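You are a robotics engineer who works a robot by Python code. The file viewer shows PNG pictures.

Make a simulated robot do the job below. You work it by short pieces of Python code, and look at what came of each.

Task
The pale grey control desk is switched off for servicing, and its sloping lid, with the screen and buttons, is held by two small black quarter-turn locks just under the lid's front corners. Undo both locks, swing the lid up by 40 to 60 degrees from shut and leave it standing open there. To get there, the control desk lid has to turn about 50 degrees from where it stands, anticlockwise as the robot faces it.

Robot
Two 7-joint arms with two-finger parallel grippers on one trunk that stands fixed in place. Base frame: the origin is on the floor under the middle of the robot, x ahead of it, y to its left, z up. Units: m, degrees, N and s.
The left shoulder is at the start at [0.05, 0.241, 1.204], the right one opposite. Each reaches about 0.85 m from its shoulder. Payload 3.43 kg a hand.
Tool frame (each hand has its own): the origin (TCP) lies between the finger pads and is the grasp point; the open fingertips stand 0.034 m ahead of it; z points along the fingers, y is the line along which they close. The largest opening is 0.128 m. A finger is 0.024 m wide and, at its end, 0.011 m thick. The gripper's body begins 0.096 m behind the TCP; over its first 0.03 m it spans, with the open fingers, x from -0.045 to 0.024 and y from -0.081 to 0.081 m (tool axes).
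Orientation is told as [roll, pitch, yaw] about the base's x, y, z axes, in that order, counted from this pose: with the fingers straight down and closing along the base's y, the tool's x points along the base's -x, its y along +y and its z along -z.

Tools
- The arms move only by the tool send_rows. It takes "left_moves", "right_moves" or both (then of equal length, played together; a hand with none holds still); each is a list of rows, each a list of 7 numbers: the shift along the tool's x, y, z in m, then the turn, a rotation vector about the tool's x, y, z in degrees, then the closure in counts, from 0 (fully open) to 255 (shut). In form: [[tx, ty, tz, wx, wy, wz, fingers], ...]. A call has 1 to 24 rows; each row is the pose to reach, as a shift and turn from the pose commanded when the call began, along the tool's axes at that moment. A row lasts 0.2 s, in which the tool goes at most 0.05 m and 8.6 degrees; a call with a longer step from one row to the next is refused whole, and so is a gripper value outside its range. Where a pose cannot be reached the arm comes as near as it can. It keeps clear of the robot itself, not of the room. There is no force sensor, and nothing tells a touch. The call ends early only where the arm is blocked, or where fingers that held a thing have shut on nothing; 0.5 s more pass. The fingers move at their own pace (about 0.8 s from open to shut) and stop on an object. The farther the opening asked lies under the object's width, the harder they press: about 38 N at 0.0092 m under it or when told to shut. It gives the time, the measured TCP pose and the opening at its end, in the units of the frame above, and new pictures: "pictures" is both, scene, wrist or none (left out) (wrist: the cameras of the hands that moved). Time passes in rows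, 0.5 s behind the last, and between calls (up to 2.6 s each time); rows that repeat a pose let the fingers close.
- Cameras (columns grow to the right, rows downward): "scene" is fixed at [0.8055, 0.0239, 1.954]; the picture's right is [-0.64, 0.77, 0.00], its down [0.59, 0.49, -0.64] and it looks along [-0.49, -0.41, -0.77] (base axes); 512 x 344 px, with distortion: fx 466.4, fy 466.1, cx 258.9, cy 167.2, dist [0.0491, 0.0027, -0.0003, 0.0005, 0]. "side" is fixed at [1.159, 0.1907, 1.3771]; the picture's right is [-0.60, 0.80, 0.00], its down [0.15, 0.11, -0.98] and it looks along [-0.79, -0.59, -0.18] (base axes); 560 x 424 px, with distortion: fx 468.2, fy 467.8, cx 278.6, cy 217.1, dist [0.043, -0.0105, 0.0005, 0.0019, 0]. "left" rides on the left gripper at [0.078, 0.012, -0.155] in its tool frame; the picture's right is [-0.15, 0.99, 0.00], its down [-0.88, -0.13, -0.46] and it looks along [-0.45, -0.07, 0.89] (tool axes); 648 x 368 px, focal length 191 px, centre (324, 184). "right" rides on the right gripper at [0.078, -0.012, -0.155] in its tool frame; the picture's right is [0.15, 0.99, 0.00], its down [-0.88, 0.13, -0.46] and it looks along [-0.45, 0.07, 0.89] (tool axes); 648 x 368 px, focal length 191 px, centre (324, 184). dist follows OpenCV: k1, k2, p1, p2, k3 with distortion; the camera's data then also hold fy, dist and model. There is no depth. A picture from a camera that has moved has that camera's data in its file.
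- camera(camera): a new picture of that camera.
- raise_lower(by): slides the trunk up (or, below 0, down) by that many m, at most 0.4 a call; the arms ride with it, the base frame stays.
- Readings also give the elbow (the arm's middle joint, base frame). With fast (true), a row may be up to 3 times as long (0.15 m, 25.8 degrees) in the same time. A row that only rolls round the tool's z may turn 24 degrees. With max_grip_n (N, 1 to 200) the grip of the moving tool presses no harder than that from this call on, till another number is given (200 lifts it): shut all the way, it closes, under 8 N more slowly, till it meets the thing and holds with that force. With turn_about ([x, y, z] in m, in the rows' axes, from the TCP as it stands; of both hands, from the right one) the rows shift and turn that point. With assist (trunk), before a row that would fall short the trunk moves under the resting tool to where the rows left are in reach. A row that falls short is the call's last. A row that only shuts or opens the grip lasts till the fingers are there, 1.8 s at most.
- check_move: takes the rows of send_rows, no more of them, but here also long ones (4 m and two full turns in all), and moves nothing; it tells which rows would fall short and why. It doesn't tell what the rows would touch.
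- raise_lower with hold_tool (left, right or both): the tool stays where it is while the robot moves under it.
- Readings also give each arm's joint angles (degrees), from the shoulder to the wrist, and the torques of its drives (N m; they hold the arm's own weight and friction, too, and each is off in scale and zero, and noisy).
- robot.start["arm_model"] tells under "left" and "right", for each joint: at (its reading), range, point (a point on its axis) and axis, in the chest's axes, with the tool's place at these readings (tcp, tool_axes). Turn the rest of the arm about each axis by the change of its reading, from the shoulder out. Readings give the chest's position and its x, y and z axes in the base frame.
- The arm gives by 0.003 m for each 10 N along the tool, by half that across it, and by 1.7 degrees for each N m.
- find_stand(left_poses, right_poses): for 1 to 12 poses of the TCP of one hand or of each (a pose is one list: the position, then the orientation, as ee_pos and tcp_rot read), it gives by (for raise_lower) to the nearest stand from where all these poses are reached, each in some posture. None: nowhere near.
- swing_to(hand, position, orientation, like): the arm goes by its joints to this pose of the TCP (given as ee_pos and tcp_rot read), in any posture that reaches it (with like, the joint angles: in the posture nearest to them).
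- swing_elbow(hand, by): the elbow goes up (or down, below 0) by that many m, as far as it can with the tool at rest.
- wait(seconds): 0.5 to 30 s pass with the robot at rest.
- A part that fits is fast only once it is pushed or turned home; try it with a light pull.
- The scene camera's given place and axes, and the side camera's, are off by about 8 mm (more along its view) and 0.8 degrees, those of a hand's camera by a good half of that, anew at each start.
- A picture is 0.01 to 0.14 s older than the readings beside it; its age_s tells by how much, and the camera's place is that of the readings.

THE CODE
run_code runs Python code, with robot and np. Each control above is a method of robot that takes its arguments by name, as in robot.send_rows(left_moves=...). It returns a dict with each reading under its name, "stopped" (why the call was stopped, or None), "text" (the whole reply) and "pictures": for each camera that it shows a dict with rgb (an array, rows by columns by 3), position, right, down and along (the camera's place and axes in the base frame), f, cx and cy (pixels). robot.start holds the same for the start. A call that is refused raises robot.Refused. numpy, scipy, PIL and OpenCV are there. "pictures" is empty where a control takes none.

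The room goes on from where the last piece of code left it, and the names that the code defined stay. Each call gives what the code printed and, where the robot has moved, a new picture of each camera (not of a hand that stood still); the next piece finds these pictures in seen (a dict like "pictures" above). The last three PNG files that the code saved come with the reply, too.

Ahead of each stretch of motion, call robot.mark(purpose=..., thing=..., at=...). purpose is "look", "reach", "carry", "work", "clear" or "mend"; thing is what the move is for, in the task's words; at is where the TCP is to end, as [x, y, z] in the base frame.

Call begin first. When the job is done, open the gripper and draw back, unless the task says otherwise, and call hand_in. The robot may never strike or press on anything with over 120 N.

Request:
begin()

```text
The code runs in /workdir/runs/start0.
time: 0.0
left_ee_pos: [0.3029, -0.0205, 1.3974]
left_tcp_rot: [-0.2, -0.2, 0.2]
left_gripper_width: 0.1281
left_joint angles: [158.4, -2.9, -108.3, 53.2, 158.3, -115.2, 60.9]
left_joint torques: [7.71, 3.52, 1.7, -3.24, 0.09, -0.06, -0.04]
left_elbow: [0.1704, 0.2069, 1.4854]
right_ee_pos: [0.2863, -0.4439, 1.3968]
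right_tcp_rot: [0.0, 0.1, 0.0]
right_gripper_width: 0.1279
right_joint angles: [158.4, -9.9, 102.3, 67.3, 25.8, 115.2, 114.8]
right_joint torques: [6.96, -2.54, -2.44, -4.03, 0.01, -0.03, -0.01]
right_elbow: [0.1672, -0.2056, 1.4904]
trunk travel left (down, up): [-0.375, 0.026]
chest position: [-0.001, -0.0003, 1.2047]
chest axes: [[1.0, 0.0002, 0.0], [-0.0002, 1.0, 0.0], [0.0, 0.0, 1.0]]
at 0 s; pictures: scene, right, left, side
```

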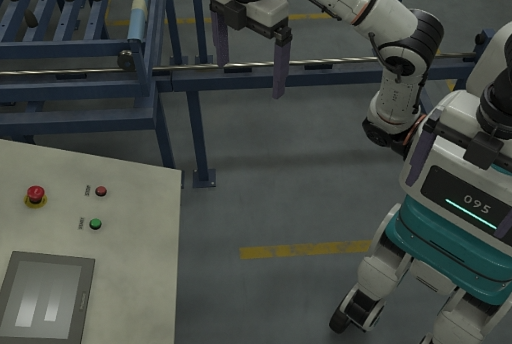

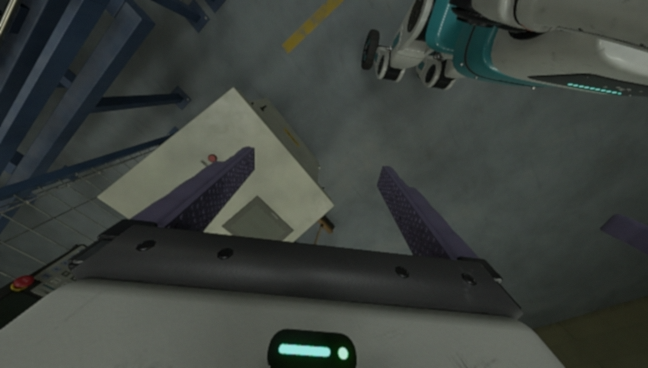

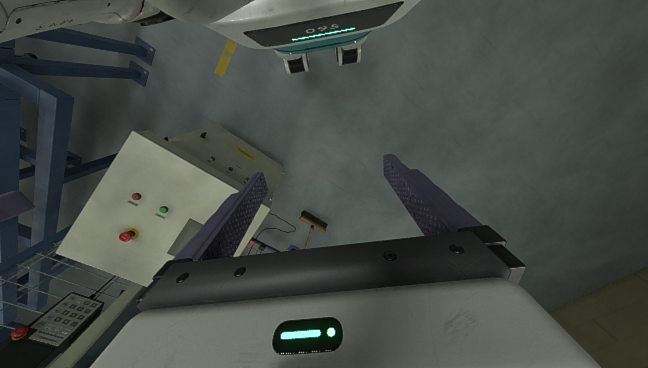

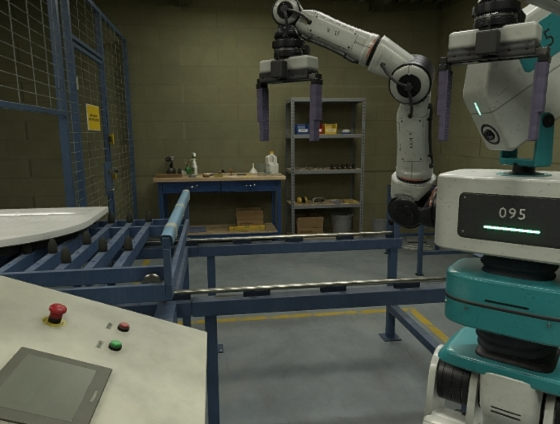

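```python
import cv2, json
from PIL import Image
S=robot.start
print(S.keys())
for k,p in S['pictures'].items():
    print(k,{a:(b if a!='rgb' else b.shape) for a,b in p.items()})
print(json.dumps(S['arm_model'],default=str))
def up(p,name,box=None,s=3,g=1.0):
    im=p['rgb'] if isinstance(p,dict) else p
    if box: im=im[box[1]:box[3],box[0]:box[2]]
    im=cv2.resize(np.ascontiguousarray(im),None,fx=s,fy=s,interpolation=cv2.INTER_CUBIC)
    im=(255*(im/255.)**g).astype(np.uint8)
    Image.fromarray(im).save(name)
up(S['pictures']['left'],'a.png',(40,100,340,300),5,0.7)
up(S['pictures']['right'],'b.png',(80,70,360,260),5,0.7)
up(S['pictures']['scene'],'c.png',None,3,0.8)
```

```text
dict_keys(['stopped', 'text', 'time', 'left_ee_pos', 'left_tcp_rot', 'left_gripper_width', 'left_joint angles', 'left_joint torques', 'left_elbow', 'right_ee_pos', 'right_tcp_rot', 'right_gripper_width', 'right_joint angles', 'right_joint torques', 'right_elbow', 'trunk travel left (down, up)', 'chest position', 'chest axes', 'pictures', 'arm_model'])
scene {'position': array([0.8055, 0.0239, 1.954 ]), 'right': array([-0.6425,  0.7663,  0.    ]), 'down': array([ 0.59  ,  0.4947, -0.6381]), 'along': array([-0.489 , -0.41  , -0.7699]), 'f': 466.4, 'cx': 258.9, 'cy': 167.2, 'fy': 466.1, 'dist': array([ 0.0491,  0.0027, -0.0003,  0.0005,  0.    ]), 'model': 'radial', 'age_s': 0.047, 'rgb': (344, 512, 3)}
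right {'position': array([ 0.2092, -0.4548,  1.5533]), 'right': array([-1.478e-01,  9.890e-01, -8.000e-04]), 'down': array([0.8804, 0.132 , 0.4555]), 'along': array([ 0.4506,  0.0666, -0.8902]), 'f': 191.1, 'cx': 324.0, 'cy': 184.0, 'age_s': 0.033, 'rgb': (368, 648, 3)}
left {'position': array([ 0.2264, -0.0103,  1.5513]), 'right': array([ 0.1467,  0.9892, -0.0014]), 'down': array([ 0.8795, -0.1298,  0.458 ]), 'along': array([ 0.4528, -0.0685, -0.889 ]), 'f': 191.1, 'cx': 324.0, 'cy': 184.0, 'age_s': 0.042, 'rgb': (368, 648, 3)}
side {'position': array([1.159 , 0.1907, 1.3771]), 'right': array([-0.6003,  0.7997,  0.    ]), 'down': array([ 0.1455,  0.1092, -0.9833]), 'along': array([-0.7864, -0.5903, -0.1819]), 'f': 468.2, 'cx': 278.6, 'cy': 217.1, 'fy': 467.8, 'dist': array([ 0.043 , -0.0105,  0.0005,  0.0019,  0.    ]), 'model': 'radial', 'age_s': 0.03, 'rgb': (424, 560, 3)}
{"left": {"at": [158.44, -2.93, -108.35, 53.2, 158.29, -115.17, 60.9], "range": [[-66.0, 170.0], [-23.0, 147.0], [-147.0, 147.0], [2.0, 144.0], [-164.0, 164.0], [-115.0, 115.0], [-172.0, 172.0]], "point": [[0.05, 0.1767, 0.0], [0.05, 0.2411, 0.0], [0.0841, 0.2364, 0.0864], [0.1693, 0.2064, 0.2847], [0.2141, 0.1411, 0.3426], [0.3039, -0.02, 0.4298], [0.304, -0.0201, 0.3748]], "axis": [[0.0, -1.0, 0.0], [-0.93, 0.0, 0.3675], [-0.367, 0.0511, -0.9288], [0.8887, 0.3143, -0.3339], [-0.44, 0.7896, -0.4277], [-0.8734, -0.487, -0.0005], [-0.0017, 0.0021, 1.0]], "slides": [false, false, false, false, false, false, false], "tcp": [0.3043, -0.0205, 0.1938], "tool_axes": [[-1.0, -0.0007, -0.0017], [-0.0007, 1.0, -0.0021], [0.0017, -0.0021, -1.0]]}, "right": {"at": [158.38, -9.9, 102.27, 67.29, 25.81, 115.16, 114.75], "range": [[-66.0, 170.0], [-23.0, 147.0], [-147.0, 147.0], [2.0, 144.0], [-164.0, 164.0], [-115.0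, 115.0], [-172.0, 172.0]], "point": [[0.05, -0.1768, 0.0], [0.05, -0.2412, 0.0], [0.0838, -0.2252, 0.0852], [0.1677, -0.2071, 0.2855], [0.2088, -0.2754, 0.3426], [0.2862, -0.443, 0.4294], [0.2862, -0.443, 0.3744]], "axis": [[0.0, -1.0, 0.0], [0.9296, 0.0, -0.3685], [0.363, 0.172, 0.9158], [0.8949, 0.2093, -0.394], [0.3794, -0.8216, 0.4254], [0.9079, 0.4192, -0.0001], [0.0, -0.0002, -1.0]], "slides": [false, false, false, false, false, false, false], "tcp": [0.2863, -0.443, 0.1934], "tool_axes": [[-1.0, -0.0005, 0.0], [-0.0005, 1.0, -0.0002], [0.0, -0.0002, -1.0]]}}
at 0 s; pictures: a.png, b.png, c.png
```

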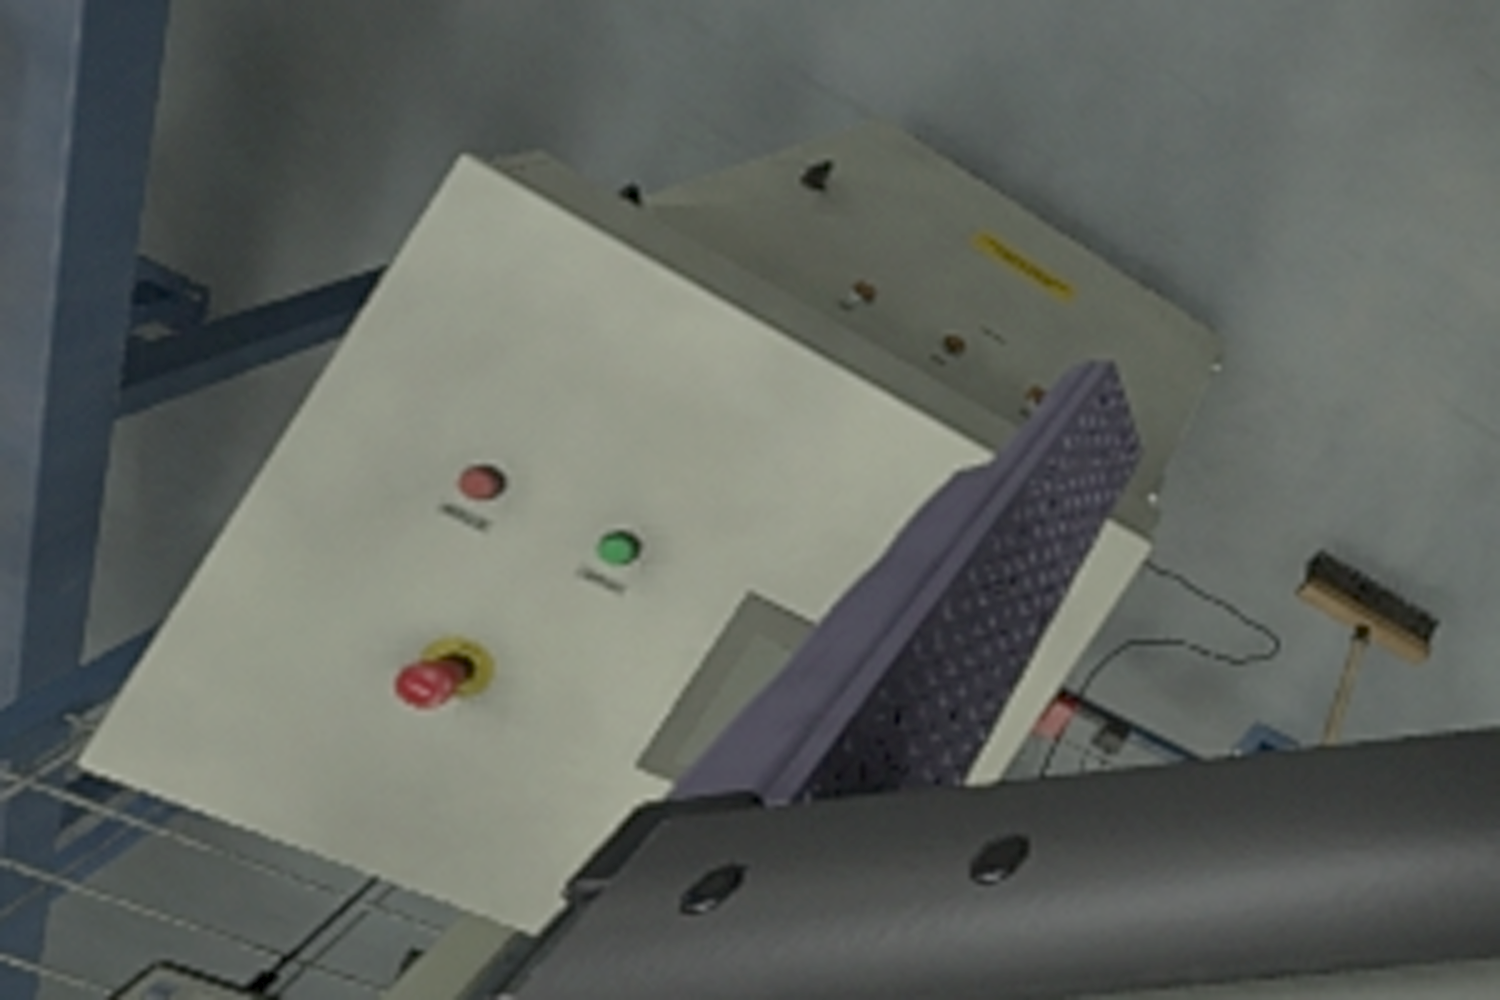

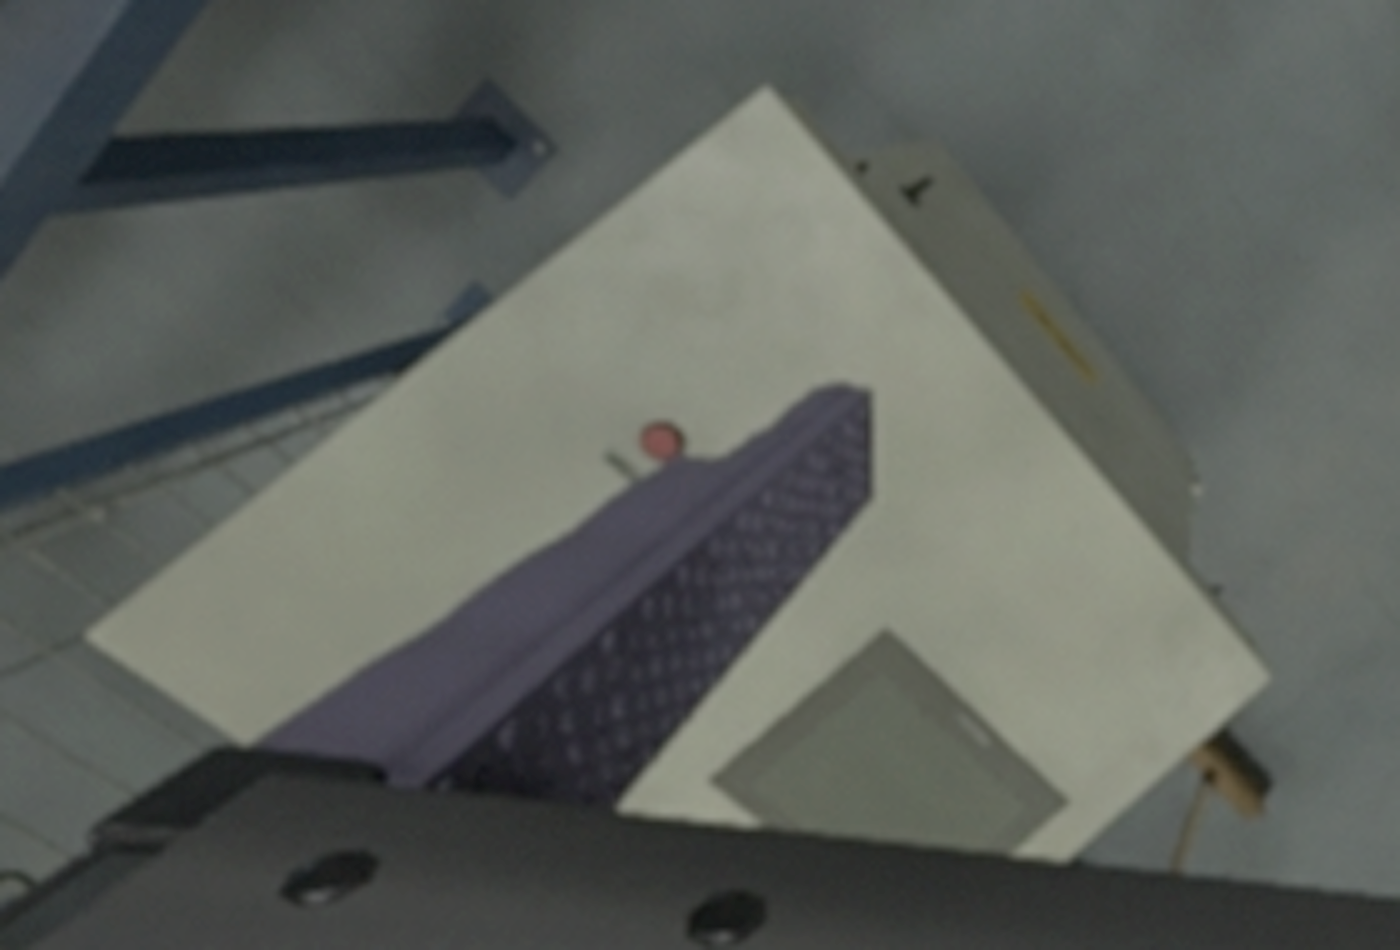

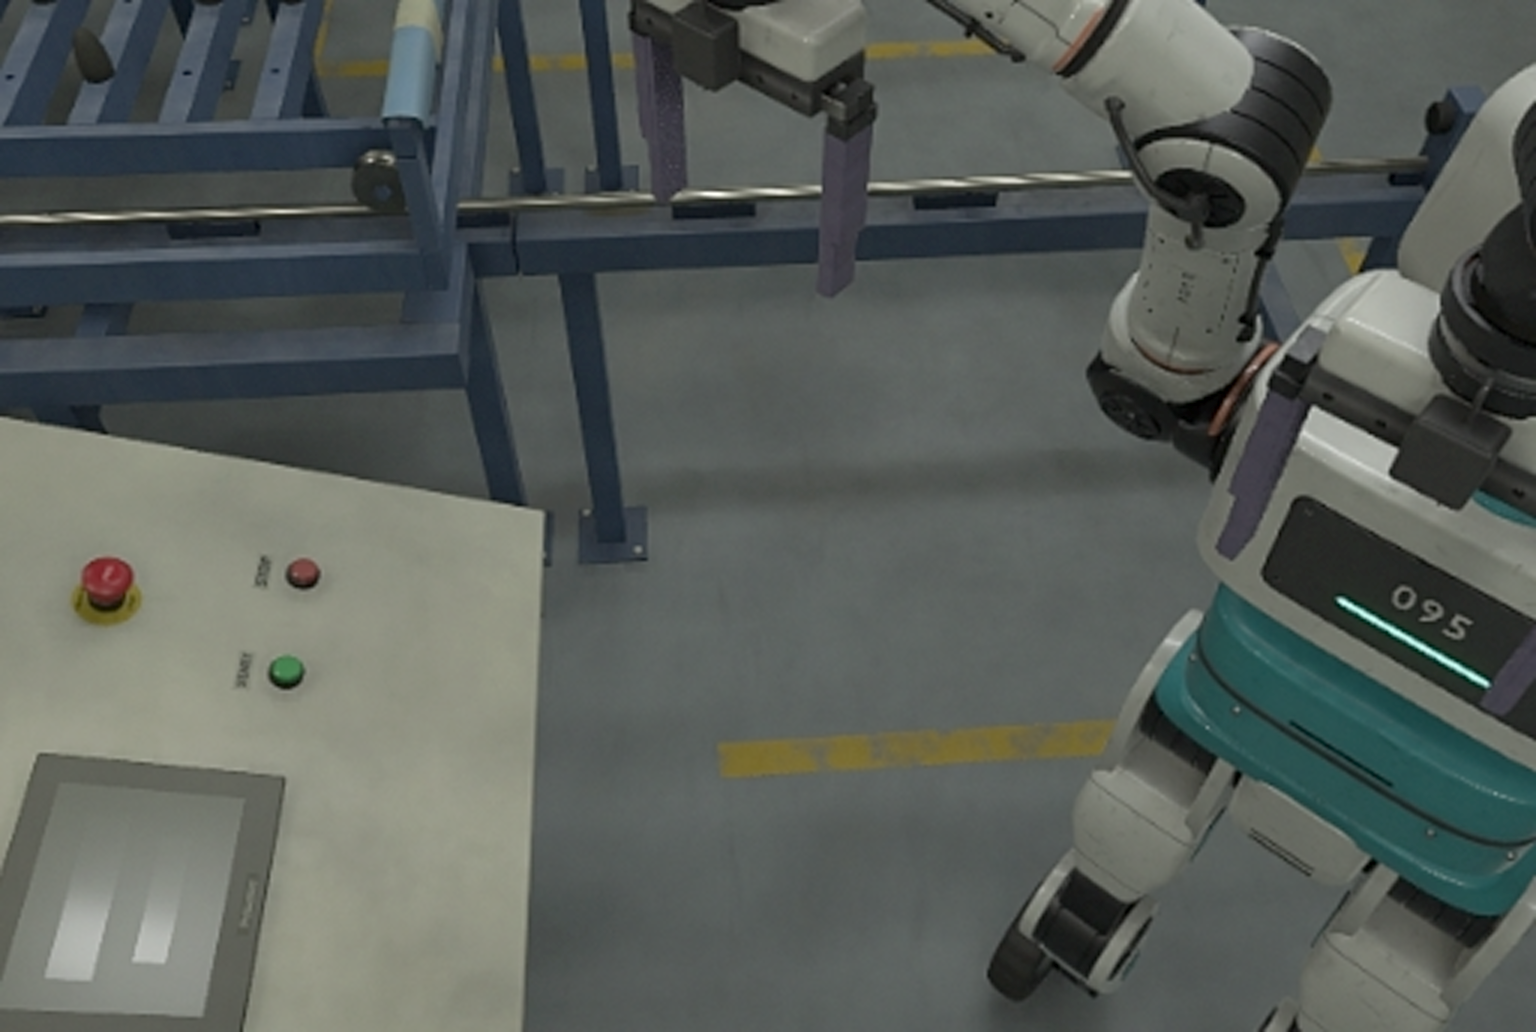

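```python
from scipy.spatial.transform import Rotation as Rot
np.set_printoptions(precision=4,suppress=True)
def ray(p,u,v):
    fx=p['f']; fy=p.get('fy',fx)
    if 'dist' in p:
        K=np.array([[fx,0,p['cx']],[0,fy,p['cy']],[0,0,1]])
        x,y=cv2.undistortPoints(np.array([[[u,v]]],float),K,np.array(p['dist'],float))[0,0]
    else: x,y=(u-p['cx'])/fx,(v-p['cy'])/fy
    d=x*np.array(p['right'])+y*np.array(p['down'])+np.array(p['along'])
    return np.array(p['position']),d/np.linalg.norm(d)
def proj(p,X):
    d=np.asarray(X,float)-p['position']
    c=np.stack([d@p['right'],d@p['down'],d@p['along']],-1)
    x=c[...,0]/c[...,2];y=c[...,1]/c[...,2]
    if 'dist' in p:
        k1,k2,p1,p2,k3=p['dist'];r=x*x+y*y;f=1+k1*r+k2*r*r+k3*r**3
        x,y=x*f+2*p1*x*y+p2*(r+2*x*x),y*f+p1*(r+2*y*y)+2*p2*x*y
    return np.stack([p['cx']+p['f']*x,p['cy']+p.get('fy',p['f'])*y],-1)
def tri(obs):
    A=np.zeros((3,3));b=np.zeros(3)
    for p,u,v in obs:
        o,d=ray(p,u,v);M=np.eye(3)-np.outer(d,d);A+=M;b+=M@o
    X=np.linalg.solve(A,b)
    return X,[np.round(proj(p,X)-[u,v],1) for p,u,v in obs]
P=S['pictures'];L0,R0,SC,SD=P['left'],P['right'],P['scene'],P['side']
l=lambda x,y:(L0,40+x/5,100+y/5)
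r=lambda x,y:(R0,80+x/5,70+y/5)
s=lambda x,y:(SC,x/3,y/3)
F={'FR':[l(463,154),r(768,84),s(544,511),(SD,206.5,333)],
'FL':[l(1151,541),r(1271,680)],
'BR':[l(78,764),r(85,636)],
'stop':[l(479,483),r(660,441),s(303,572),(SD,124,326.5)],
'start':[l(617,549),s(286,670),(SD,116,344.5)],
'estop':[l(422,686),s(107,577),(SD,58,308)],
'scrFR':[l(750,592),r(887,628),s(285,777),(SD,112,369)],
'lockR':[l(630,193),r(861,168)],
'doorlock':[l(818,176),r(917,190)],
'label':[l(1024,266),r(1060,337)],
}
for k,o in F.items(): print(k,*tri(o))
up(SD,'a.png',(0,240,280,424),5,0.8)
up(L0,'b.png',(120,110,300,230),8,0.6)
up(R0,'c.png',(220,75,350,225),8,0.6)
```

```text
FR [ 0.2579 -0.7607  0.8049] [array([-1.6, -3.6]), array([1.9, 0.4]), array([-1.4,  3.8]), array([-3., -4.])]
FL [ 0.6934 -0.3351  0.8086] [array([-0. , -0.1]), array([-0. ,  0.1])]
BR [ 0.6626 -1.1782  0.9897] [array([ 0.1, -0.4]), array([-0.2,  0.4])]
stop [ 0.4951 -0.8139  0.8959] [array([-1.7, -2.4]), array([ 2.1, -0.6]), array([-0.5,  4.3]), array([-3.7, -5. ])]
start [ 0.5706 -0.733   0.898 ] [array([-0.7, -2.1]), array([0.9, 4.8]), array([-3.1, -4.9])]
estop [ 0.6274 -0.8694  0.9748] [array([-1. , -2.4]), array([0.6, 5.2]), array([-2.7, -5.3])]
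scrFR [ 0.6345 -0.6574  0.8882] [array([-1.2, -1.9]), array([ 1.4, -0.5]), array([0.2, 4.3]), array([-4.4, -5.1])]
lockR [ 0.3235 -0.7392  0.7012] [array([-0.7, -1.7]), array([-0.1,  1.9])]
doorlock [ 0.3798 -0.7877  0.3638] [array([-0.4, -1.2]), array([-0.1,  1.3])]
label [ 0.555  -0.625   0.2566] [array([-0.3, -1.1]), array([-0.1,  1.2])]
at 0 s; pictures: a.png, b.png, c.png
```

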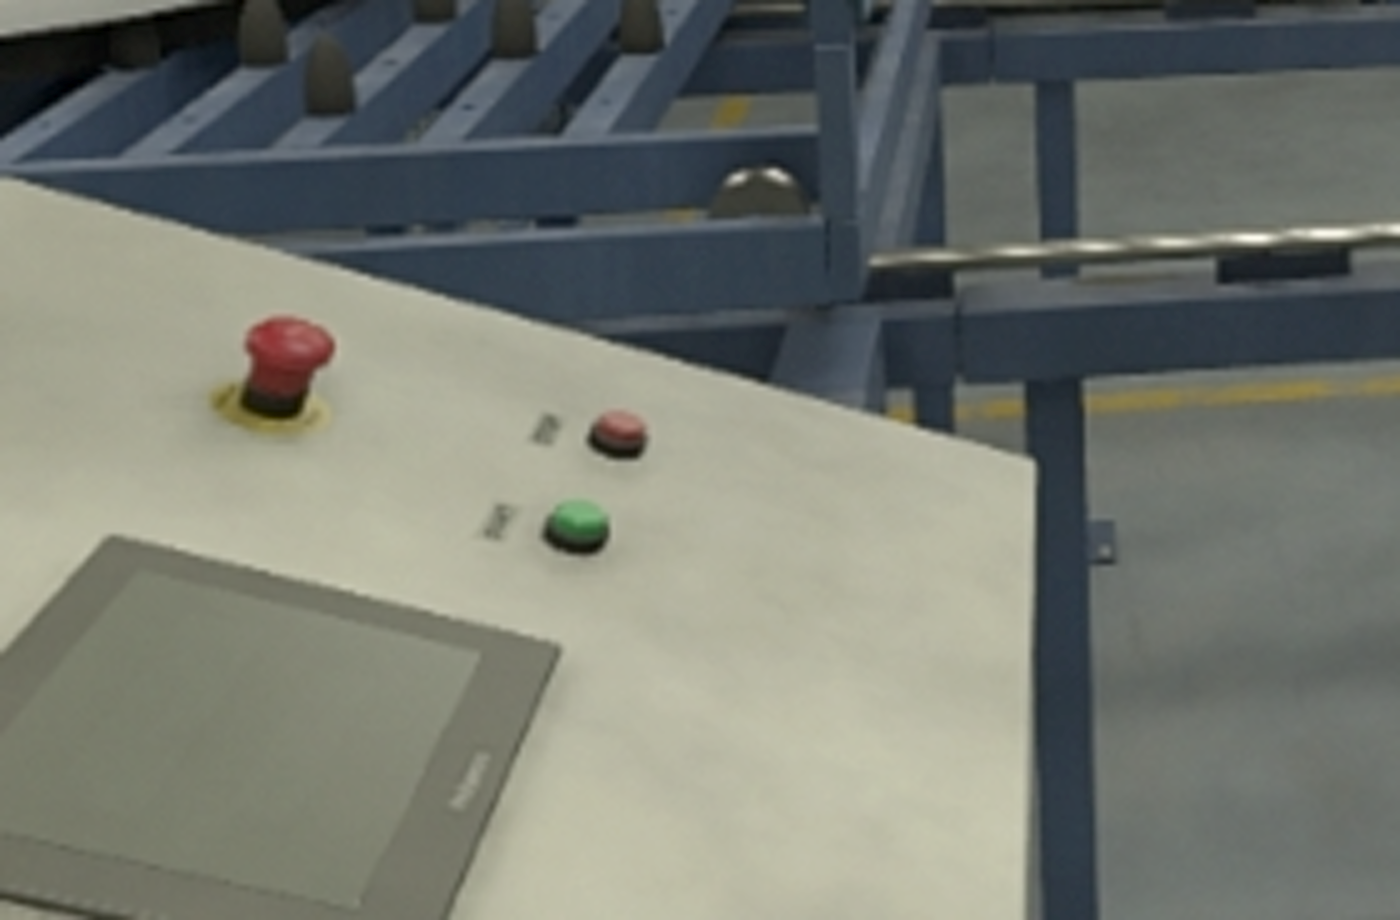

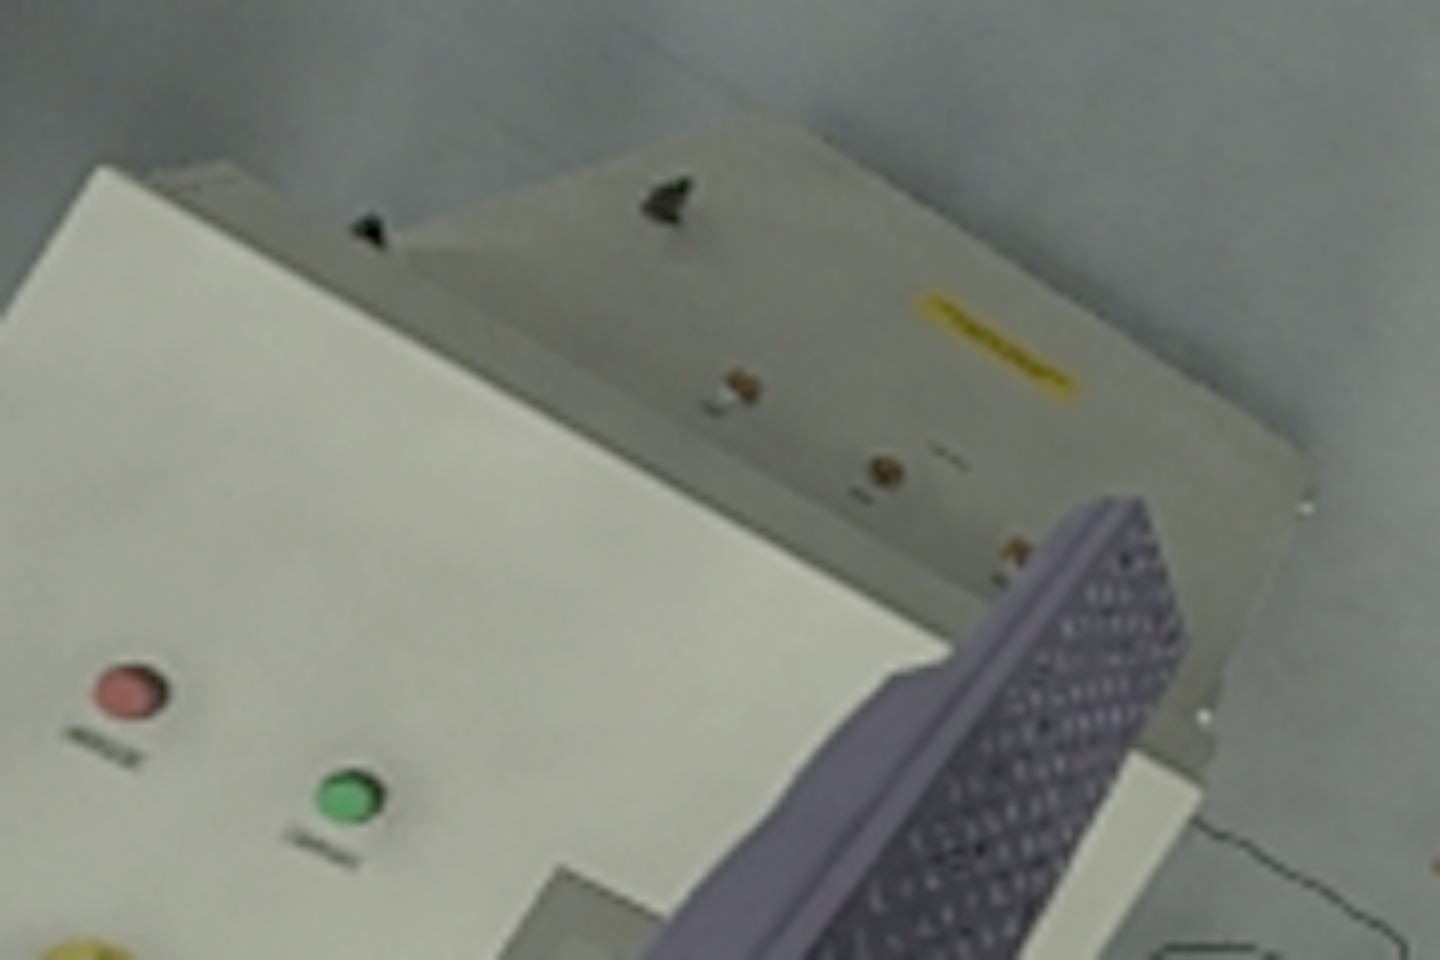

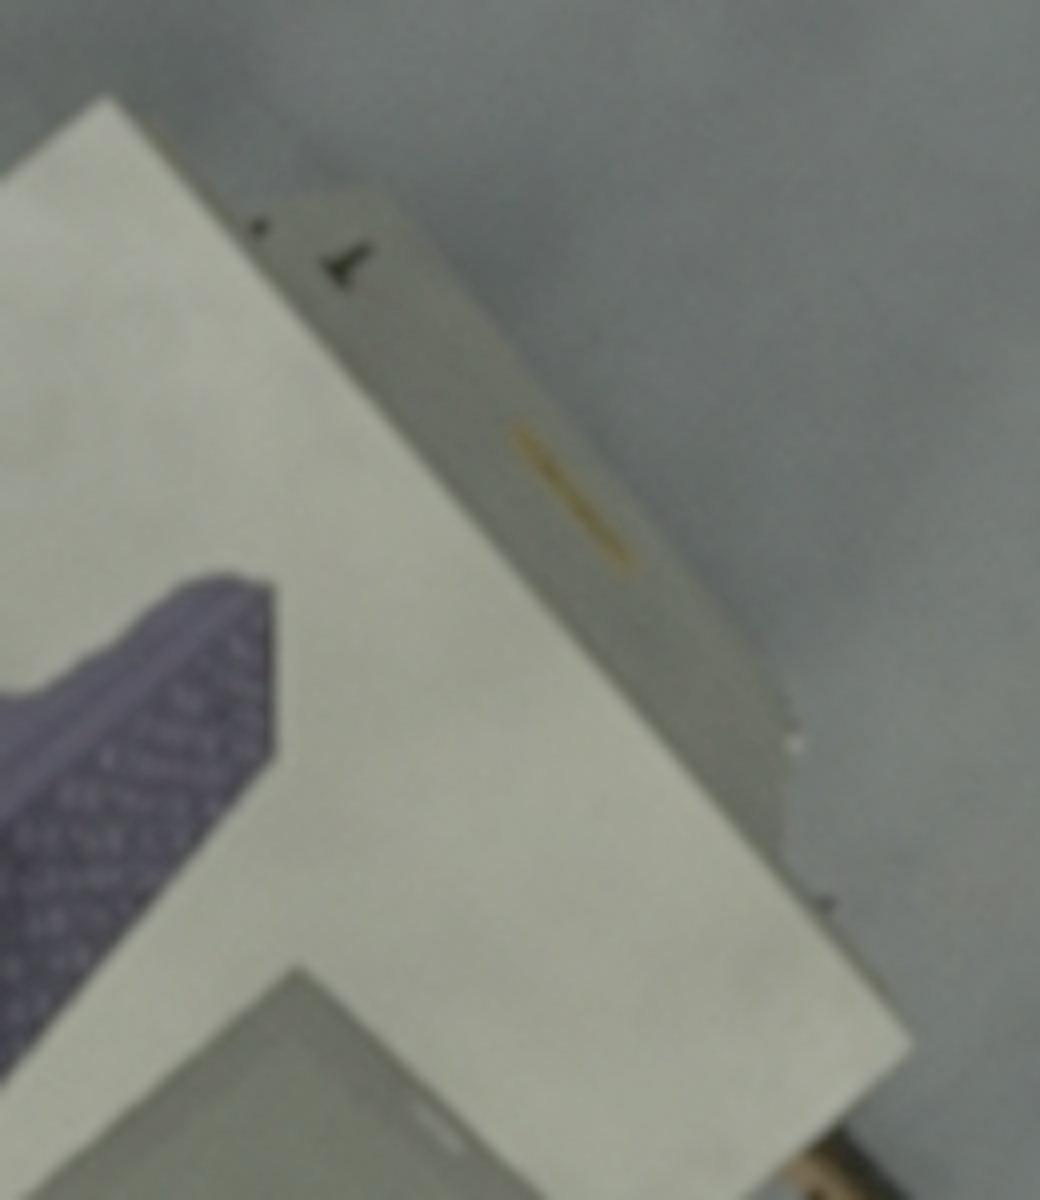

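```python
from scipy.optimize import least_squares
AM=S['arm_model']['right']
at=np.array(AM['at']);rng=np.array(AM['range']);pts=np.array(AM['point']);axs=np.array(AM['axis']);axs/=np.linalg.norm(axs,axis=1)[:,None]
def fk(q,chest):
    R=np.eye(3);t=np.zeros(3);J=[]
    for i in range(7):
        J.append(R@pts[i]+t+chest)
        Ri=Rot.from_rotvec(axs[i]*np.radians(q[i]-at[i])).as_matrix()
        t=R@(pts[i]-Ri@pts[i])+t;R=R@Ri
    return R@np.array(AM['tcp'])+t+chest,R@np.array(AM['tool_axes']).T,np.array(J)
B0=np.diag([-1.,1,-1])
rpy2R=lambda a:Rot.from_euler('xyz',a,degrees=True).as_matrix()@B0
R2rpy=lambda R:Rot.from_matrix(R@B0).as_euler('xyz',degrees=True)
def ik(p,R,chest,q0,w=2e-4):
    def f(q):
        a,b,_=fk(q,chest)
        return np.r_[(a-p)*10,Rot.from_matrix(b@R.T).as_rotvec()*3,w*(q-q0)]
    s=least_squares(f,np.clip(q0,rng[:,0]+1,rng[:,1]-1),bounds=(rng[:,0],rng[:,1]))
    return s.x,np.linalg.norm(s.fun[:6])
U=np.array([0.715,0.699,0]);U/=np.linalg.norm(U);Z=np.array([0,0,1.]);N=np.cross(U,Z)
print(N)
def toolR(pitch=0,roll=0,yaw=0):
    n=Rot.from_rotvec(Z*np.radians(yaw)).apply(N)
    z=n*np.cos(np.radians(pitch))-Z*np.sin(np.radians(pitch))
    y=np.cross(n,Z);x=np.cross(y,z)
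    return np.c_[x,y,z]@Rot.from_euler('z',roll,degrees=True).as_matrix()
FR=np.array([0.258,-0.761,0.805])
def onplane(p,u,v,P0,n):
    o,d=ray(p,u,v);return o+d*((P0-o)@n)/(d@n)
for z in (0.70,0.73):
    print(onplane(R0,220+825/8,75+903/8,np.array([0,0,z]),Z),onplane(R0,220+258/8,75+228/8,np.array([0,0,z]),Z))
LR=np.array([0.32,-0.735,0.71]);LL=np.array([0.665,-0.395,0.71])
rs=np.random.RandomState(0)
for dz in (-0.2,-0.3):
  ch=np.array([0,0,1.2047+dz])
  for nm,Lk in (('R',LR),('L',LL)):
    for back in (0.13,0.02):
        q,e=ik(Lk-N*back,toolR(),ch,np.array([0,30,0,80,0,0,0.]))
        print(dz,nm,back,np.round(q),round(e,3),fk(q,ch)[2][3])
```

```text
[ 0.6991 -0.7151  0.    ]
[ 0.6636 -0.3921  0.7   ] [ 0.3159 -0.739   0.7   ]
[ 0.6476 -0.3943  0.73  ] [ 0.3121 -0.729   0.73  ]
-0.2 R 0.13 [-61.  25.  30. 112. -86. -38. -44.] 0.0 [-0.183  -0.3815  0.8546]
-0.2 R 0.02 [-49.  41.  29.  96. -74. -35. -46.] 0.0 [-0.1103 -0.45    0.8397]
-0.2 L 0.13 [ 15.   9. -32.  85. -74. -76. -93.] 0.0 [ 0.1464 -0.2794  0.7118]
-0.2 L 0.02 [ 29.  17. -34.  68. -63. -69. -86.] 0.0 [ 0.2079 -0.3194  0.7488]
-0.3 R 0.13 [-64.  18.  48. 128. -58. -26. -71.] 0.0 [-0.205  -0.3514  0.7656]
-0.3 R 0.02 [-57.  39.  46. 111. -47. -30. -72.] 0.0 [-0.1356 -0.4484  0.7662]
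-0.3 L 0.13 [  19.   10.  -30.  100.  -67.  -80. -111.] 0.0 [ 0.1661 -0.2855  0.6199]
-0.3 L 0.02 [  32.   21.  -32.   85.  -53.  -74. -102.] 0.0 [ 0.2191 -0.3426  0.6646]
at 0 s; pictures: none, as the robot has not moved
```

```python
def family(p,R,ch,n=40):
    out=[]
    for i in range(n):
        q0=rng[:,0]+rs.rand(7)*(rng[:,1]-rng[:,0])
        q,e=ik(p,R,ch,q0,1e-5)
        if e<0.01 and not any(np.abs(q-o).max()<15 for o in out): out.append(q)
    return sorted(out,key=lambda q:(np.sign(q[5]),q[2]))
ch=np.array([0,0,1.2047-0.25])
for nm,Lk,back in (('R',LR,0.13),('R',LR,0.02),('L',LL,0.13),('L',LL,0.02)):
    print(nm,back)
    for q in family(Lk-N*back,toolR(),ch): print('  ',np.round(q),fk(q,ch)[2][3])
print(R2rpy(toolR()),R2rpy(toolR(10)))
print(robot.find_stand(right_poses=[list(Lk-N*b)+list(R2rpy(toolR(2,ro))) for Lk in (LR,LL) for b in (0.02,0.1) for ro in (-90,0,90)])['text'])
```

```text
R 0.13
   [ 12. 102. -97. 121. -46. -99. -17.] [ 0.0377 -0.5483  1.    ]
   [ -15.  103.  -75.  120.  -42. -103.  -12.] [ 0.0674 -0.5479  1.0014]
   [-64.  22.  38. 120. -75. -32. -54.] [-0.1971 -0.3703  0.8176]
   [-46.   4.  50. 120. -61.  -7. -84.] [-0.1617 -0.2758  0.73  ]
   [ -43.    1.   52.  120.  -39.   -4. -108.] [-0.1524 -0.2649  0.7202]
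   [ -41.   -0.   54.  120.    1.   -3. -149.] [-0.1445 -0.2568  0.7129]
   [ 16. -14. 101. 121.  68. -59. 106.] [ 0.1296 -0.1841  0.6599]
   [ 32.  -9. 114. 121.  62. -75.  98.] [ 0.2074 -0.2098  0.6887]
   [ 139.   74.  127.  121.  -37. -108.   -6.] [ 0.105  -0.5437  0.9995]
   [ 54.   5. 131. 121.  48. -97.  82.] [ 0.2917 -0.2843  0.7643]
   [  69.   21.  141.  121.   32. -111.   65.] [ 0.3119 -0.3627  0.8399]
   [ 113.   65.  143.  121.  -25. -115.    6.] [ 0.167  -0.5272  0.9875]
   [ 107.  147. -146.  121.  108.   45.  132.] [-0.188  -0.4195  0.8647]
   [  24.  103. -108.  120.  132.   97.  161.] [ 0.0234 -0.5476  0.9985]
   [  3. 102. -90. 120. 135. 101. 165.] [ 0.0475 -0.5484  1.0007]
   [-60.  18.  41. 120. 104.  26. 123.] [-0.195  -0.3474  0.796 ]
   [-45.   3.  51. 120. 124.   6.  90.] [-0.1588 -0.2722  0.7267]
   [-42.   0.  53. 120. 164.   3.  48.] [-0.1475 -0.2598  0.7156]
   [ -40.   -1.   54.  120. -164.    3.   15.] [-0.1418 -0.2542  0.7106]
   [ -20.  -11.   70.  120. -104.   24.  -58.] [-0.0511 -0.1995  0.6639]
   [   5.  -15.   92.  120. -108.   49.  -70.] [ 0.0779 -0.1787  0.6517]
   [168.  77. 103. 120. 137. 103. 167.] [ 0.0642 -0.548   1.0013]
   [  35.   -8.  116.  120. -119.   77.  -84.] [ 0.2182 -0.2155  0.6947]
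   [146.  75. 121. 120. 141. 107. 172.] [ 0.0939 -0.5453  1.0005]
   [  57.    8.  133.  120. -134.  100. -100.] [ 0.2989 -0.2979  0.7776]
R 0.02
   [ 104.  120. -145.  104.  -57.  -54.  -39.] [-0.0852 -0.5164  0.9048]
   [ 134.  147. -140.  104.  -61.  -24.  -67.] [-0.123  -0.4209  0.7695]
   [  48.  102. -113.  104.  -45.  -74.  -22.] [ 0.0095 -0.5482  0.9804]
   [ 14. 101. -85. 104. -41. -79. -16.] [ 0.0421 -0.5493  0.994 ]
   [-25. 104. -54. 104. -35. -85.  -9.] [ 0.0868 -0.5454  1.0058]
   [-66. 122. -34. 104. -17. -96.  12.] [ 0.1977 -0.5103  1.0025]
   [-62.  49.  35. 104. -61. -42. -49.] [-0.1159 -0.482   0.8497]
   [-38.  25.  45. 104. -50. -14. -88.] [-0.1075 -0.3836  0.7279]
   [ -31.   19.   50.  104.  -19.   -9. -126.] [-0.0863 -0.3554  0.6999]
   [ -25.   15.   54.  104.   21.   -9. -172.] [-0.066  -0.3357  0.6824]
   [-23.  13.  55. 104.  35. -10. 172.] [-0.0558 -0.3273  0.6755]
   [-19.  11.  58. 104.  48. -13. 155.] [-0.0395 -0.3155  0.6666]
   [ -7.   4.  68. 104.  61. -25. 130.] [ 0.0211 -0.2832  0.6482]
   [ 47.   4. 112. 104.  46. -73.  87.] [ 0.2712 -0.2825  0.7404]
   [155.  76. 126. 104. -35. -85.  -9.] [ 0.0864 -0.5455  1.0057]
   [ 89.  34. 140. 104.  10. -98.  43.] [ 0.2987 -0.4261  0.9331]
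   [101.  46. 145. 104.  -5. -98.  27.] [ 0.2545 -0.474   0.9774]
   [ 117.  131. -145.  104.  119.   43.  131.] [-0.1148 -0.484   0.8526]
   [ 133.  147. -140.  104.  119.   24.  113.] [-0.1234 -0.4229  0.7718]
   [  48.  102. -112.  104.  135.   74.  159.] [ 0.0103 -0.5482  0.9808]
   [ -61.  118.  -35.  104.  159.   94. -172.] [ 0.1779 -0.5195  1.0067]
   [-44.  30.  42. 104. 121.  21. 108.] [-0.1198 -0.4098  0.7565]
   [-30.  18.  50. 104. 164.   8.  50.] [-0.0847 -0.3537  0.6983]
   [  34.    0.  101.  104. -127.   62.  -83.] [ 0.2186 -0.2619  0.6946]
   [ 112.   57.  146.  104.  164.   96. -166.] [ 0.2042 -0.507   1.0006]
L 0.13
   [  94.   12. -147.   93.   31. -108.  -29.] [ 0.3563 -0.2931  0.9592]
   [  48.   31.  -79.   93.  -34. -107.  -80.] [ 0.256  -0.3846  0.7715]
   [  36.   28.  -63.   93.  -46. -100.  -89.] [ 0.2242 -0.3693  0.7316]
   [ 23.  19. -44.  93. -60. -88. -98.] [ 0.1817 -0.3285  0.6872]
   [  10.   -6.  -13.   93.  -85.  -60. -107.] [ 0.1218 -0.2023  0.6549]
   [   8.  -23.    3.   93. -102.  -43. -105.] [ 0.1108 -0.1209  0.6748]
   [  86.   20. -134.   93. -163.  113.  140.] [ 0.3441 -0.3361  0.9223]
   [ 21.  16. -40.  93. 117.  85.  81.] [ 0.173  -0.3167  0.6796]
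   [ 13.   3. -23.  93. 103.  70.  75.] [ 0.1375 -0.2504  0.6567]
   [  8. -23.   3.  93.  78.  43.  75.] [ 0.1109 -0.1209  0.6748]
L 0.02
   [  92.   19. -147.   77.   23.  -91.  -36.] [ 0.3468 -0.3327  0.9477]
   [  84.   28. -129.   77.    8.  -95.  -47.] [ 0.329  -0.3708  0.9113]
   [  73.   33. -110.   77.   -7.  -95.  -59.] [ 0.3064 -0.3939  0.8682]
   [ 62.  35. -91.  77. -19. -92. -68.] [ 0.2839 -0.4011  0.8272]
   [ 46.  32. -66.  77. -36. -86. -80.] [ 0.2521 -0.3904  0.7719]
   [ 37.  27. -49.  77. -47. -80. -88.] [ 0.23   -0.3675  0.7352]
   [ 29.  19. -33.  77. -58. -71. -95.] [ 0.2104 -0.3318  0.7045]
   [  23.   -4.   -1.   77.  -84.  -48. -104.] [ 0.1874 -0.2207  0.6768]
   [  25.  -17.   17.   77. -102.  -34. -103.] [ 0.1914 -0.1551  0.6918]
   [  92.   19. -147.   77. -157.   91.  144.] [ 0.3468 -0.3326  0.9477]
   [ 48.  33. -69.  77. 146.  87. 101.] [ 0.2557 -0.3928  0.778 ]
   [ 28.  16. -28.  77. 118.  68.  84.] [ 0.205  -0.3177  0.6965]
   [ 24.   5. -12.  77. 106.  57.  78.] [ 0.1916 -0.2641  0.6791]
   [ 23. -10.   8.  77.  88.  41.  76.] [ 0.1877 -0.189   0.6811]
   [ 27. -23.  26.  77.  67.  28.  81.] [ 0.1974 -0.1281  0.7057]
solution.py:74: UserWarning: Gimbal lock detected. Setting third angle to zero since it is not possible to uniquely determine all angles.
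[-134.3517   90.        0.    ] [  0.      80.     134.3517]
by: -0.3
at 0 s; pictures: scene, side
```

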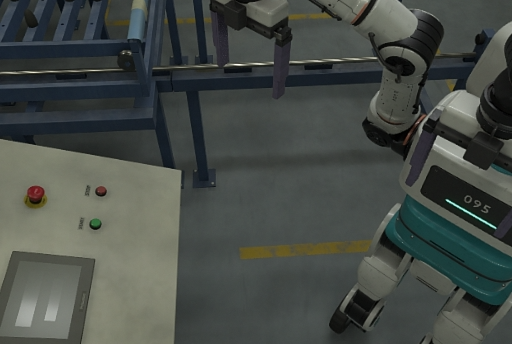

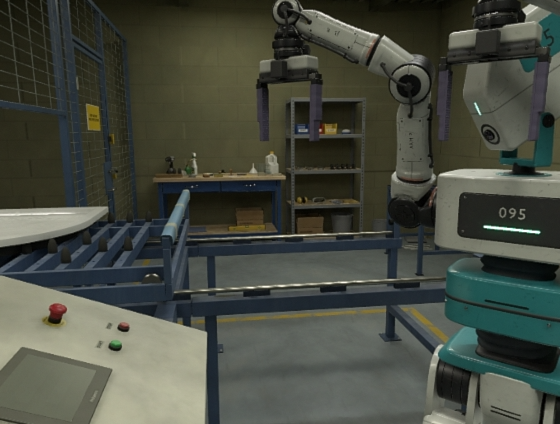

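```python
def D(X):
    X=np.asarray(X)-FR*[1,1,0]
    return np.stack([X@U,X@N,X@Z],-1)
def W(u,n,z): return FR*[1,1,0]+u*U+n*N+z*Z
ch0=np.array([0,0,1.2047])
tgt=W(0.07,-0.14,0.92)
qg,e=ik(tgt,toolR(4),ch0,np.array([-50,22,32,110,-75,-30,-55.]));print(tgt,np.round(qg),e)
for t in np.linspace(0,1,13):
    q=at+(qg-at)*t;p,R,J=fk(q,ch0);print(round(t,2),p,D(p),D(J[5]),R[:,2])
```

```text
[ 0.2102 -0.612   0.92  ] [-63.  16.  34. 121. -81. -30. -53.] 2.7428767743192844e-05
0.0 [ 0.2863 -0.443   1.3981] [ 0.2425 -0.2076  1.3981] [ 0.2425 -0.2077  1.6341] [ 0.     -0.0002 -1.    ]
0.08 [ 0.2814 -0.5185  1.3198] [ 0.1862 -0.1571  1.3198] [ 0.2795 -0.1228  1.5339] [-0.3847 -0.1726 -0.9068]
0.17 [ 0.2472 -0.5798  1.2798] [ 0.1189 -0.1371  1.2798] [ 0.2929 -0.0694  1.4242] [-0.728  -0.3104 -0.6113]
0.25 [ 0.2184 -0.6238  1.2806] [ 0.0676 -0.1258  1.2806] [ 0.2861 -0.045   1.3187] [-0.9011 -0.4027 -0.1609]
0.33 [ 0.2206 -0.651   1.3023] [ 0.0501 -0.1048  1.3023] [ 0.2652 -0.044   1.2266] [-0.8315 -0.4532  0.3213]
0.42 [ 0.2585 -0.6648  1.3155] [ 0.0676 -0.0684  1.3155] [ 0.2373 -0.0597  1.1518] [-0.54   -0.4765  0.6938]
0.5 [ 0.3165 -0.6696  1.297 ] [ 0.1058 -0.0245  1.297 ] [ 0.2084 -0.0861  1.0936] [-0.128  -0.4912  0.8616]
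0.58 [ 0.3693 -0.6693  1.2407] [0.1437 0.0122 1.2407] [ 0.1821 -0.1194  1.0486] [ 0.2737 -0.513   0.8136]
0.67 [ 0.3948 -0.6663  1.1577] [0.164  0.0279 1.1577] [ 0.1593 -0.1579  1.0124] [ 0.5647 -0.5497  0.6156]
0.75 [ 0.384  -0.6609  1.0688] [0.16   0.0165 1.0688] [ 0.1388 -0.202   0.9821] [ 0.7112 -0.5994  0.3675]
0.83 [ 0.3412 -0.6515  0.9934] [ 0.136  -0.0201  0.9934] [ 0.1182 -0.2527  0.9574] [ 0.7425 -0.6521  0.1532]
0.92 [ 0.2789 -0.6358  0.943 ] [ 0.1024 -0.0749  0.943 ] [ 0.0954 -0.3108  0.9407] [ 0.7198 -0.6942  0.0103]
1.0 [ 0.2102 -0.612   0.92  ] [ 0.07 -0.14  0.92] [ 0.07   -0.3754  0.9366] [ 0.6974 -0.7133 -0.0698]
at 0 s; pictures: none, as the robot has not moved
```

```python
tgt=W(0.07,-0.14,0.93)
robot.mark(purpose='reach',thing='right quarter-turn lock',at=list(map(float,tgt-0.2*Z)))
r=robot.swing_to(hand='right',position=list(map(float,tgt)),orientation=list(map(float,R2rpy(toolR(4)))),like=[-57,13,37,121,-83,-25,-55])
print(r['text'])
C1=robot.camera(camera='right')['pictures']['right']
up(C1,'a.png',None,2.4,0.7)
```

```text
time: 7.5
left_ee_pos: [0.3028, -0.0204, 1.3975]
left_tcp_rot: [-0.2, -0.2, 0.2]
left_gripper_width: 0.1281
left_joint angles: [158.4, -3.0, -108.3, 52.9, 158.3, -115.4, 60.9]
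left_joint torques: [7.83, 3.24, 1.74, -3.46, 0.08, -0.13, -0.09]
left_elbow: [0.1703, 0.2041, 1.489]
right_ee_pos: [0.2099, -0.6122, 0.9302]
right_tcp_rot: [-1.1, 86.0, 133.1]
right_gripper_width: 0.1279
right_joint angles: [-60.4, 10.1, 38.6, 122.9, -77.9, -22.5, -59.4]
right_joint torques: [-4.96, 3.4, 4.1, 5.7, -0.28, -0.72, -0.02]
right_elbow: [-0.2066, -0.3061, 1.0398]
trunk travel left (down, up): [-0.375, 0.026]
chest position: [-0.0005, -0.0002, 1.203]
chest axes: [[1.0, 0.0, 0.0001], [0.0, 1.0, 0.0], [-0.0001, 0.0, 1.0]]
at 7 s; pictures: scene, right, side, a.png
```

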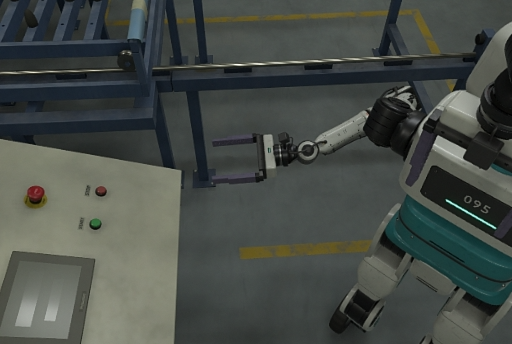

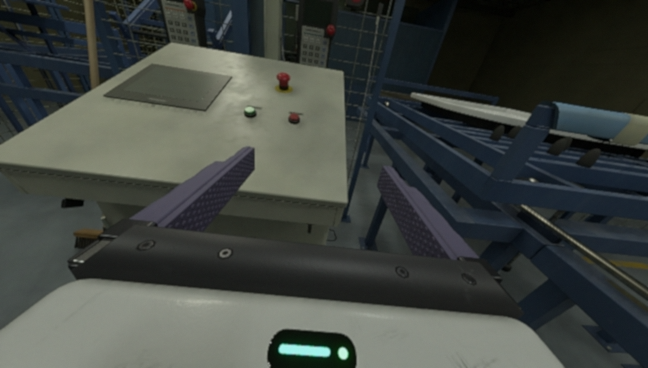

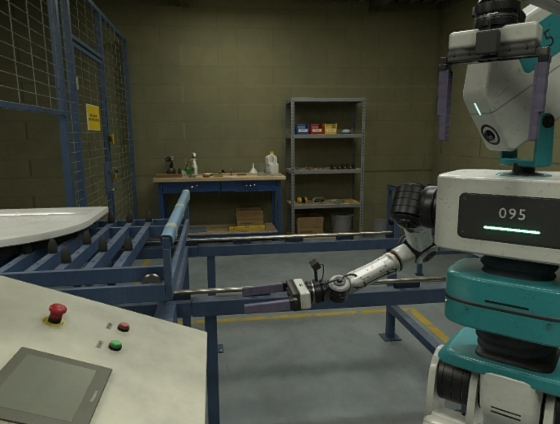

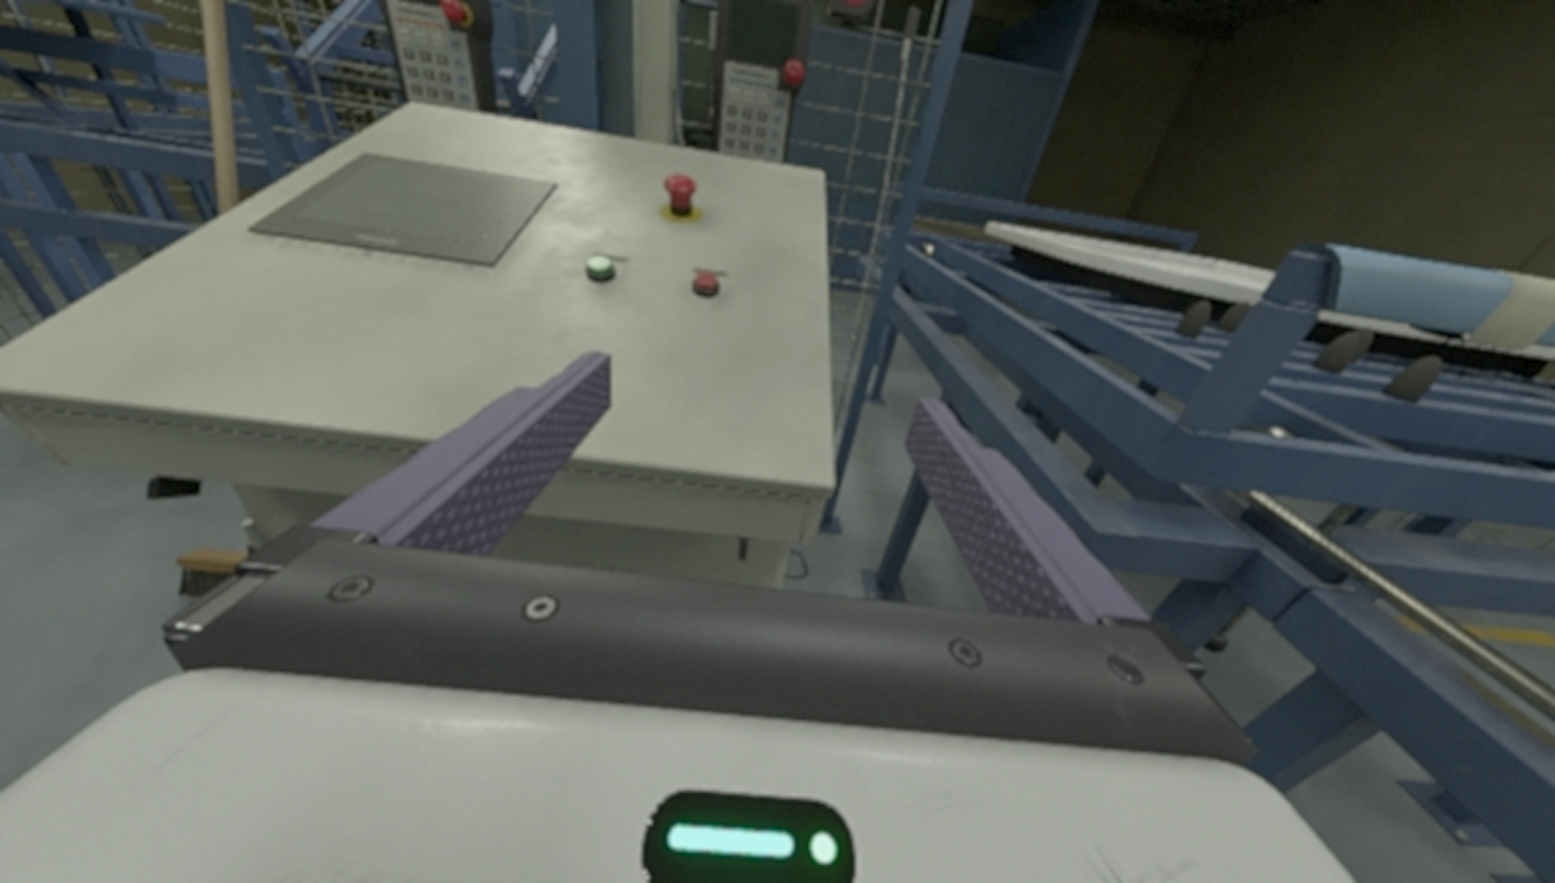

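```python
def avg(cam,n=4):
    ps=[robot.camera(camera=cam)['pictures'][cam] for i in range(n)]
    p=dict(ps[-1]);p['rgb']=np.mean([x['rgb'] for x in ps],0).round().astype(np.uint8);return p
C1=avg('right')
up(C1,'a.png',(0,140,140,240),10,0.6)
up(C1,'b.png',(250,170,370,260),10,0.6)
print(tri([(C1,743/2.4,548/2.4),(L0,166,138.6),(R0,252.2,103.5)]))
print(tri([(C1,160/2.4,488/2.4),(R0,220+825/8,75+903/8)]))
```

```text
(array([ 0.3234, -0.7324,  0.7113]), [array([1.5, 0.3]), array([-1. , -1.4]), array([0.8, 2.4])])
(array([ 0.6477, -0.3898,  0.7277]), [array([ 3.6, -1.2]), array([ 0.9, -0.1])])
at 7 s; pictures: a.png, b.png
```

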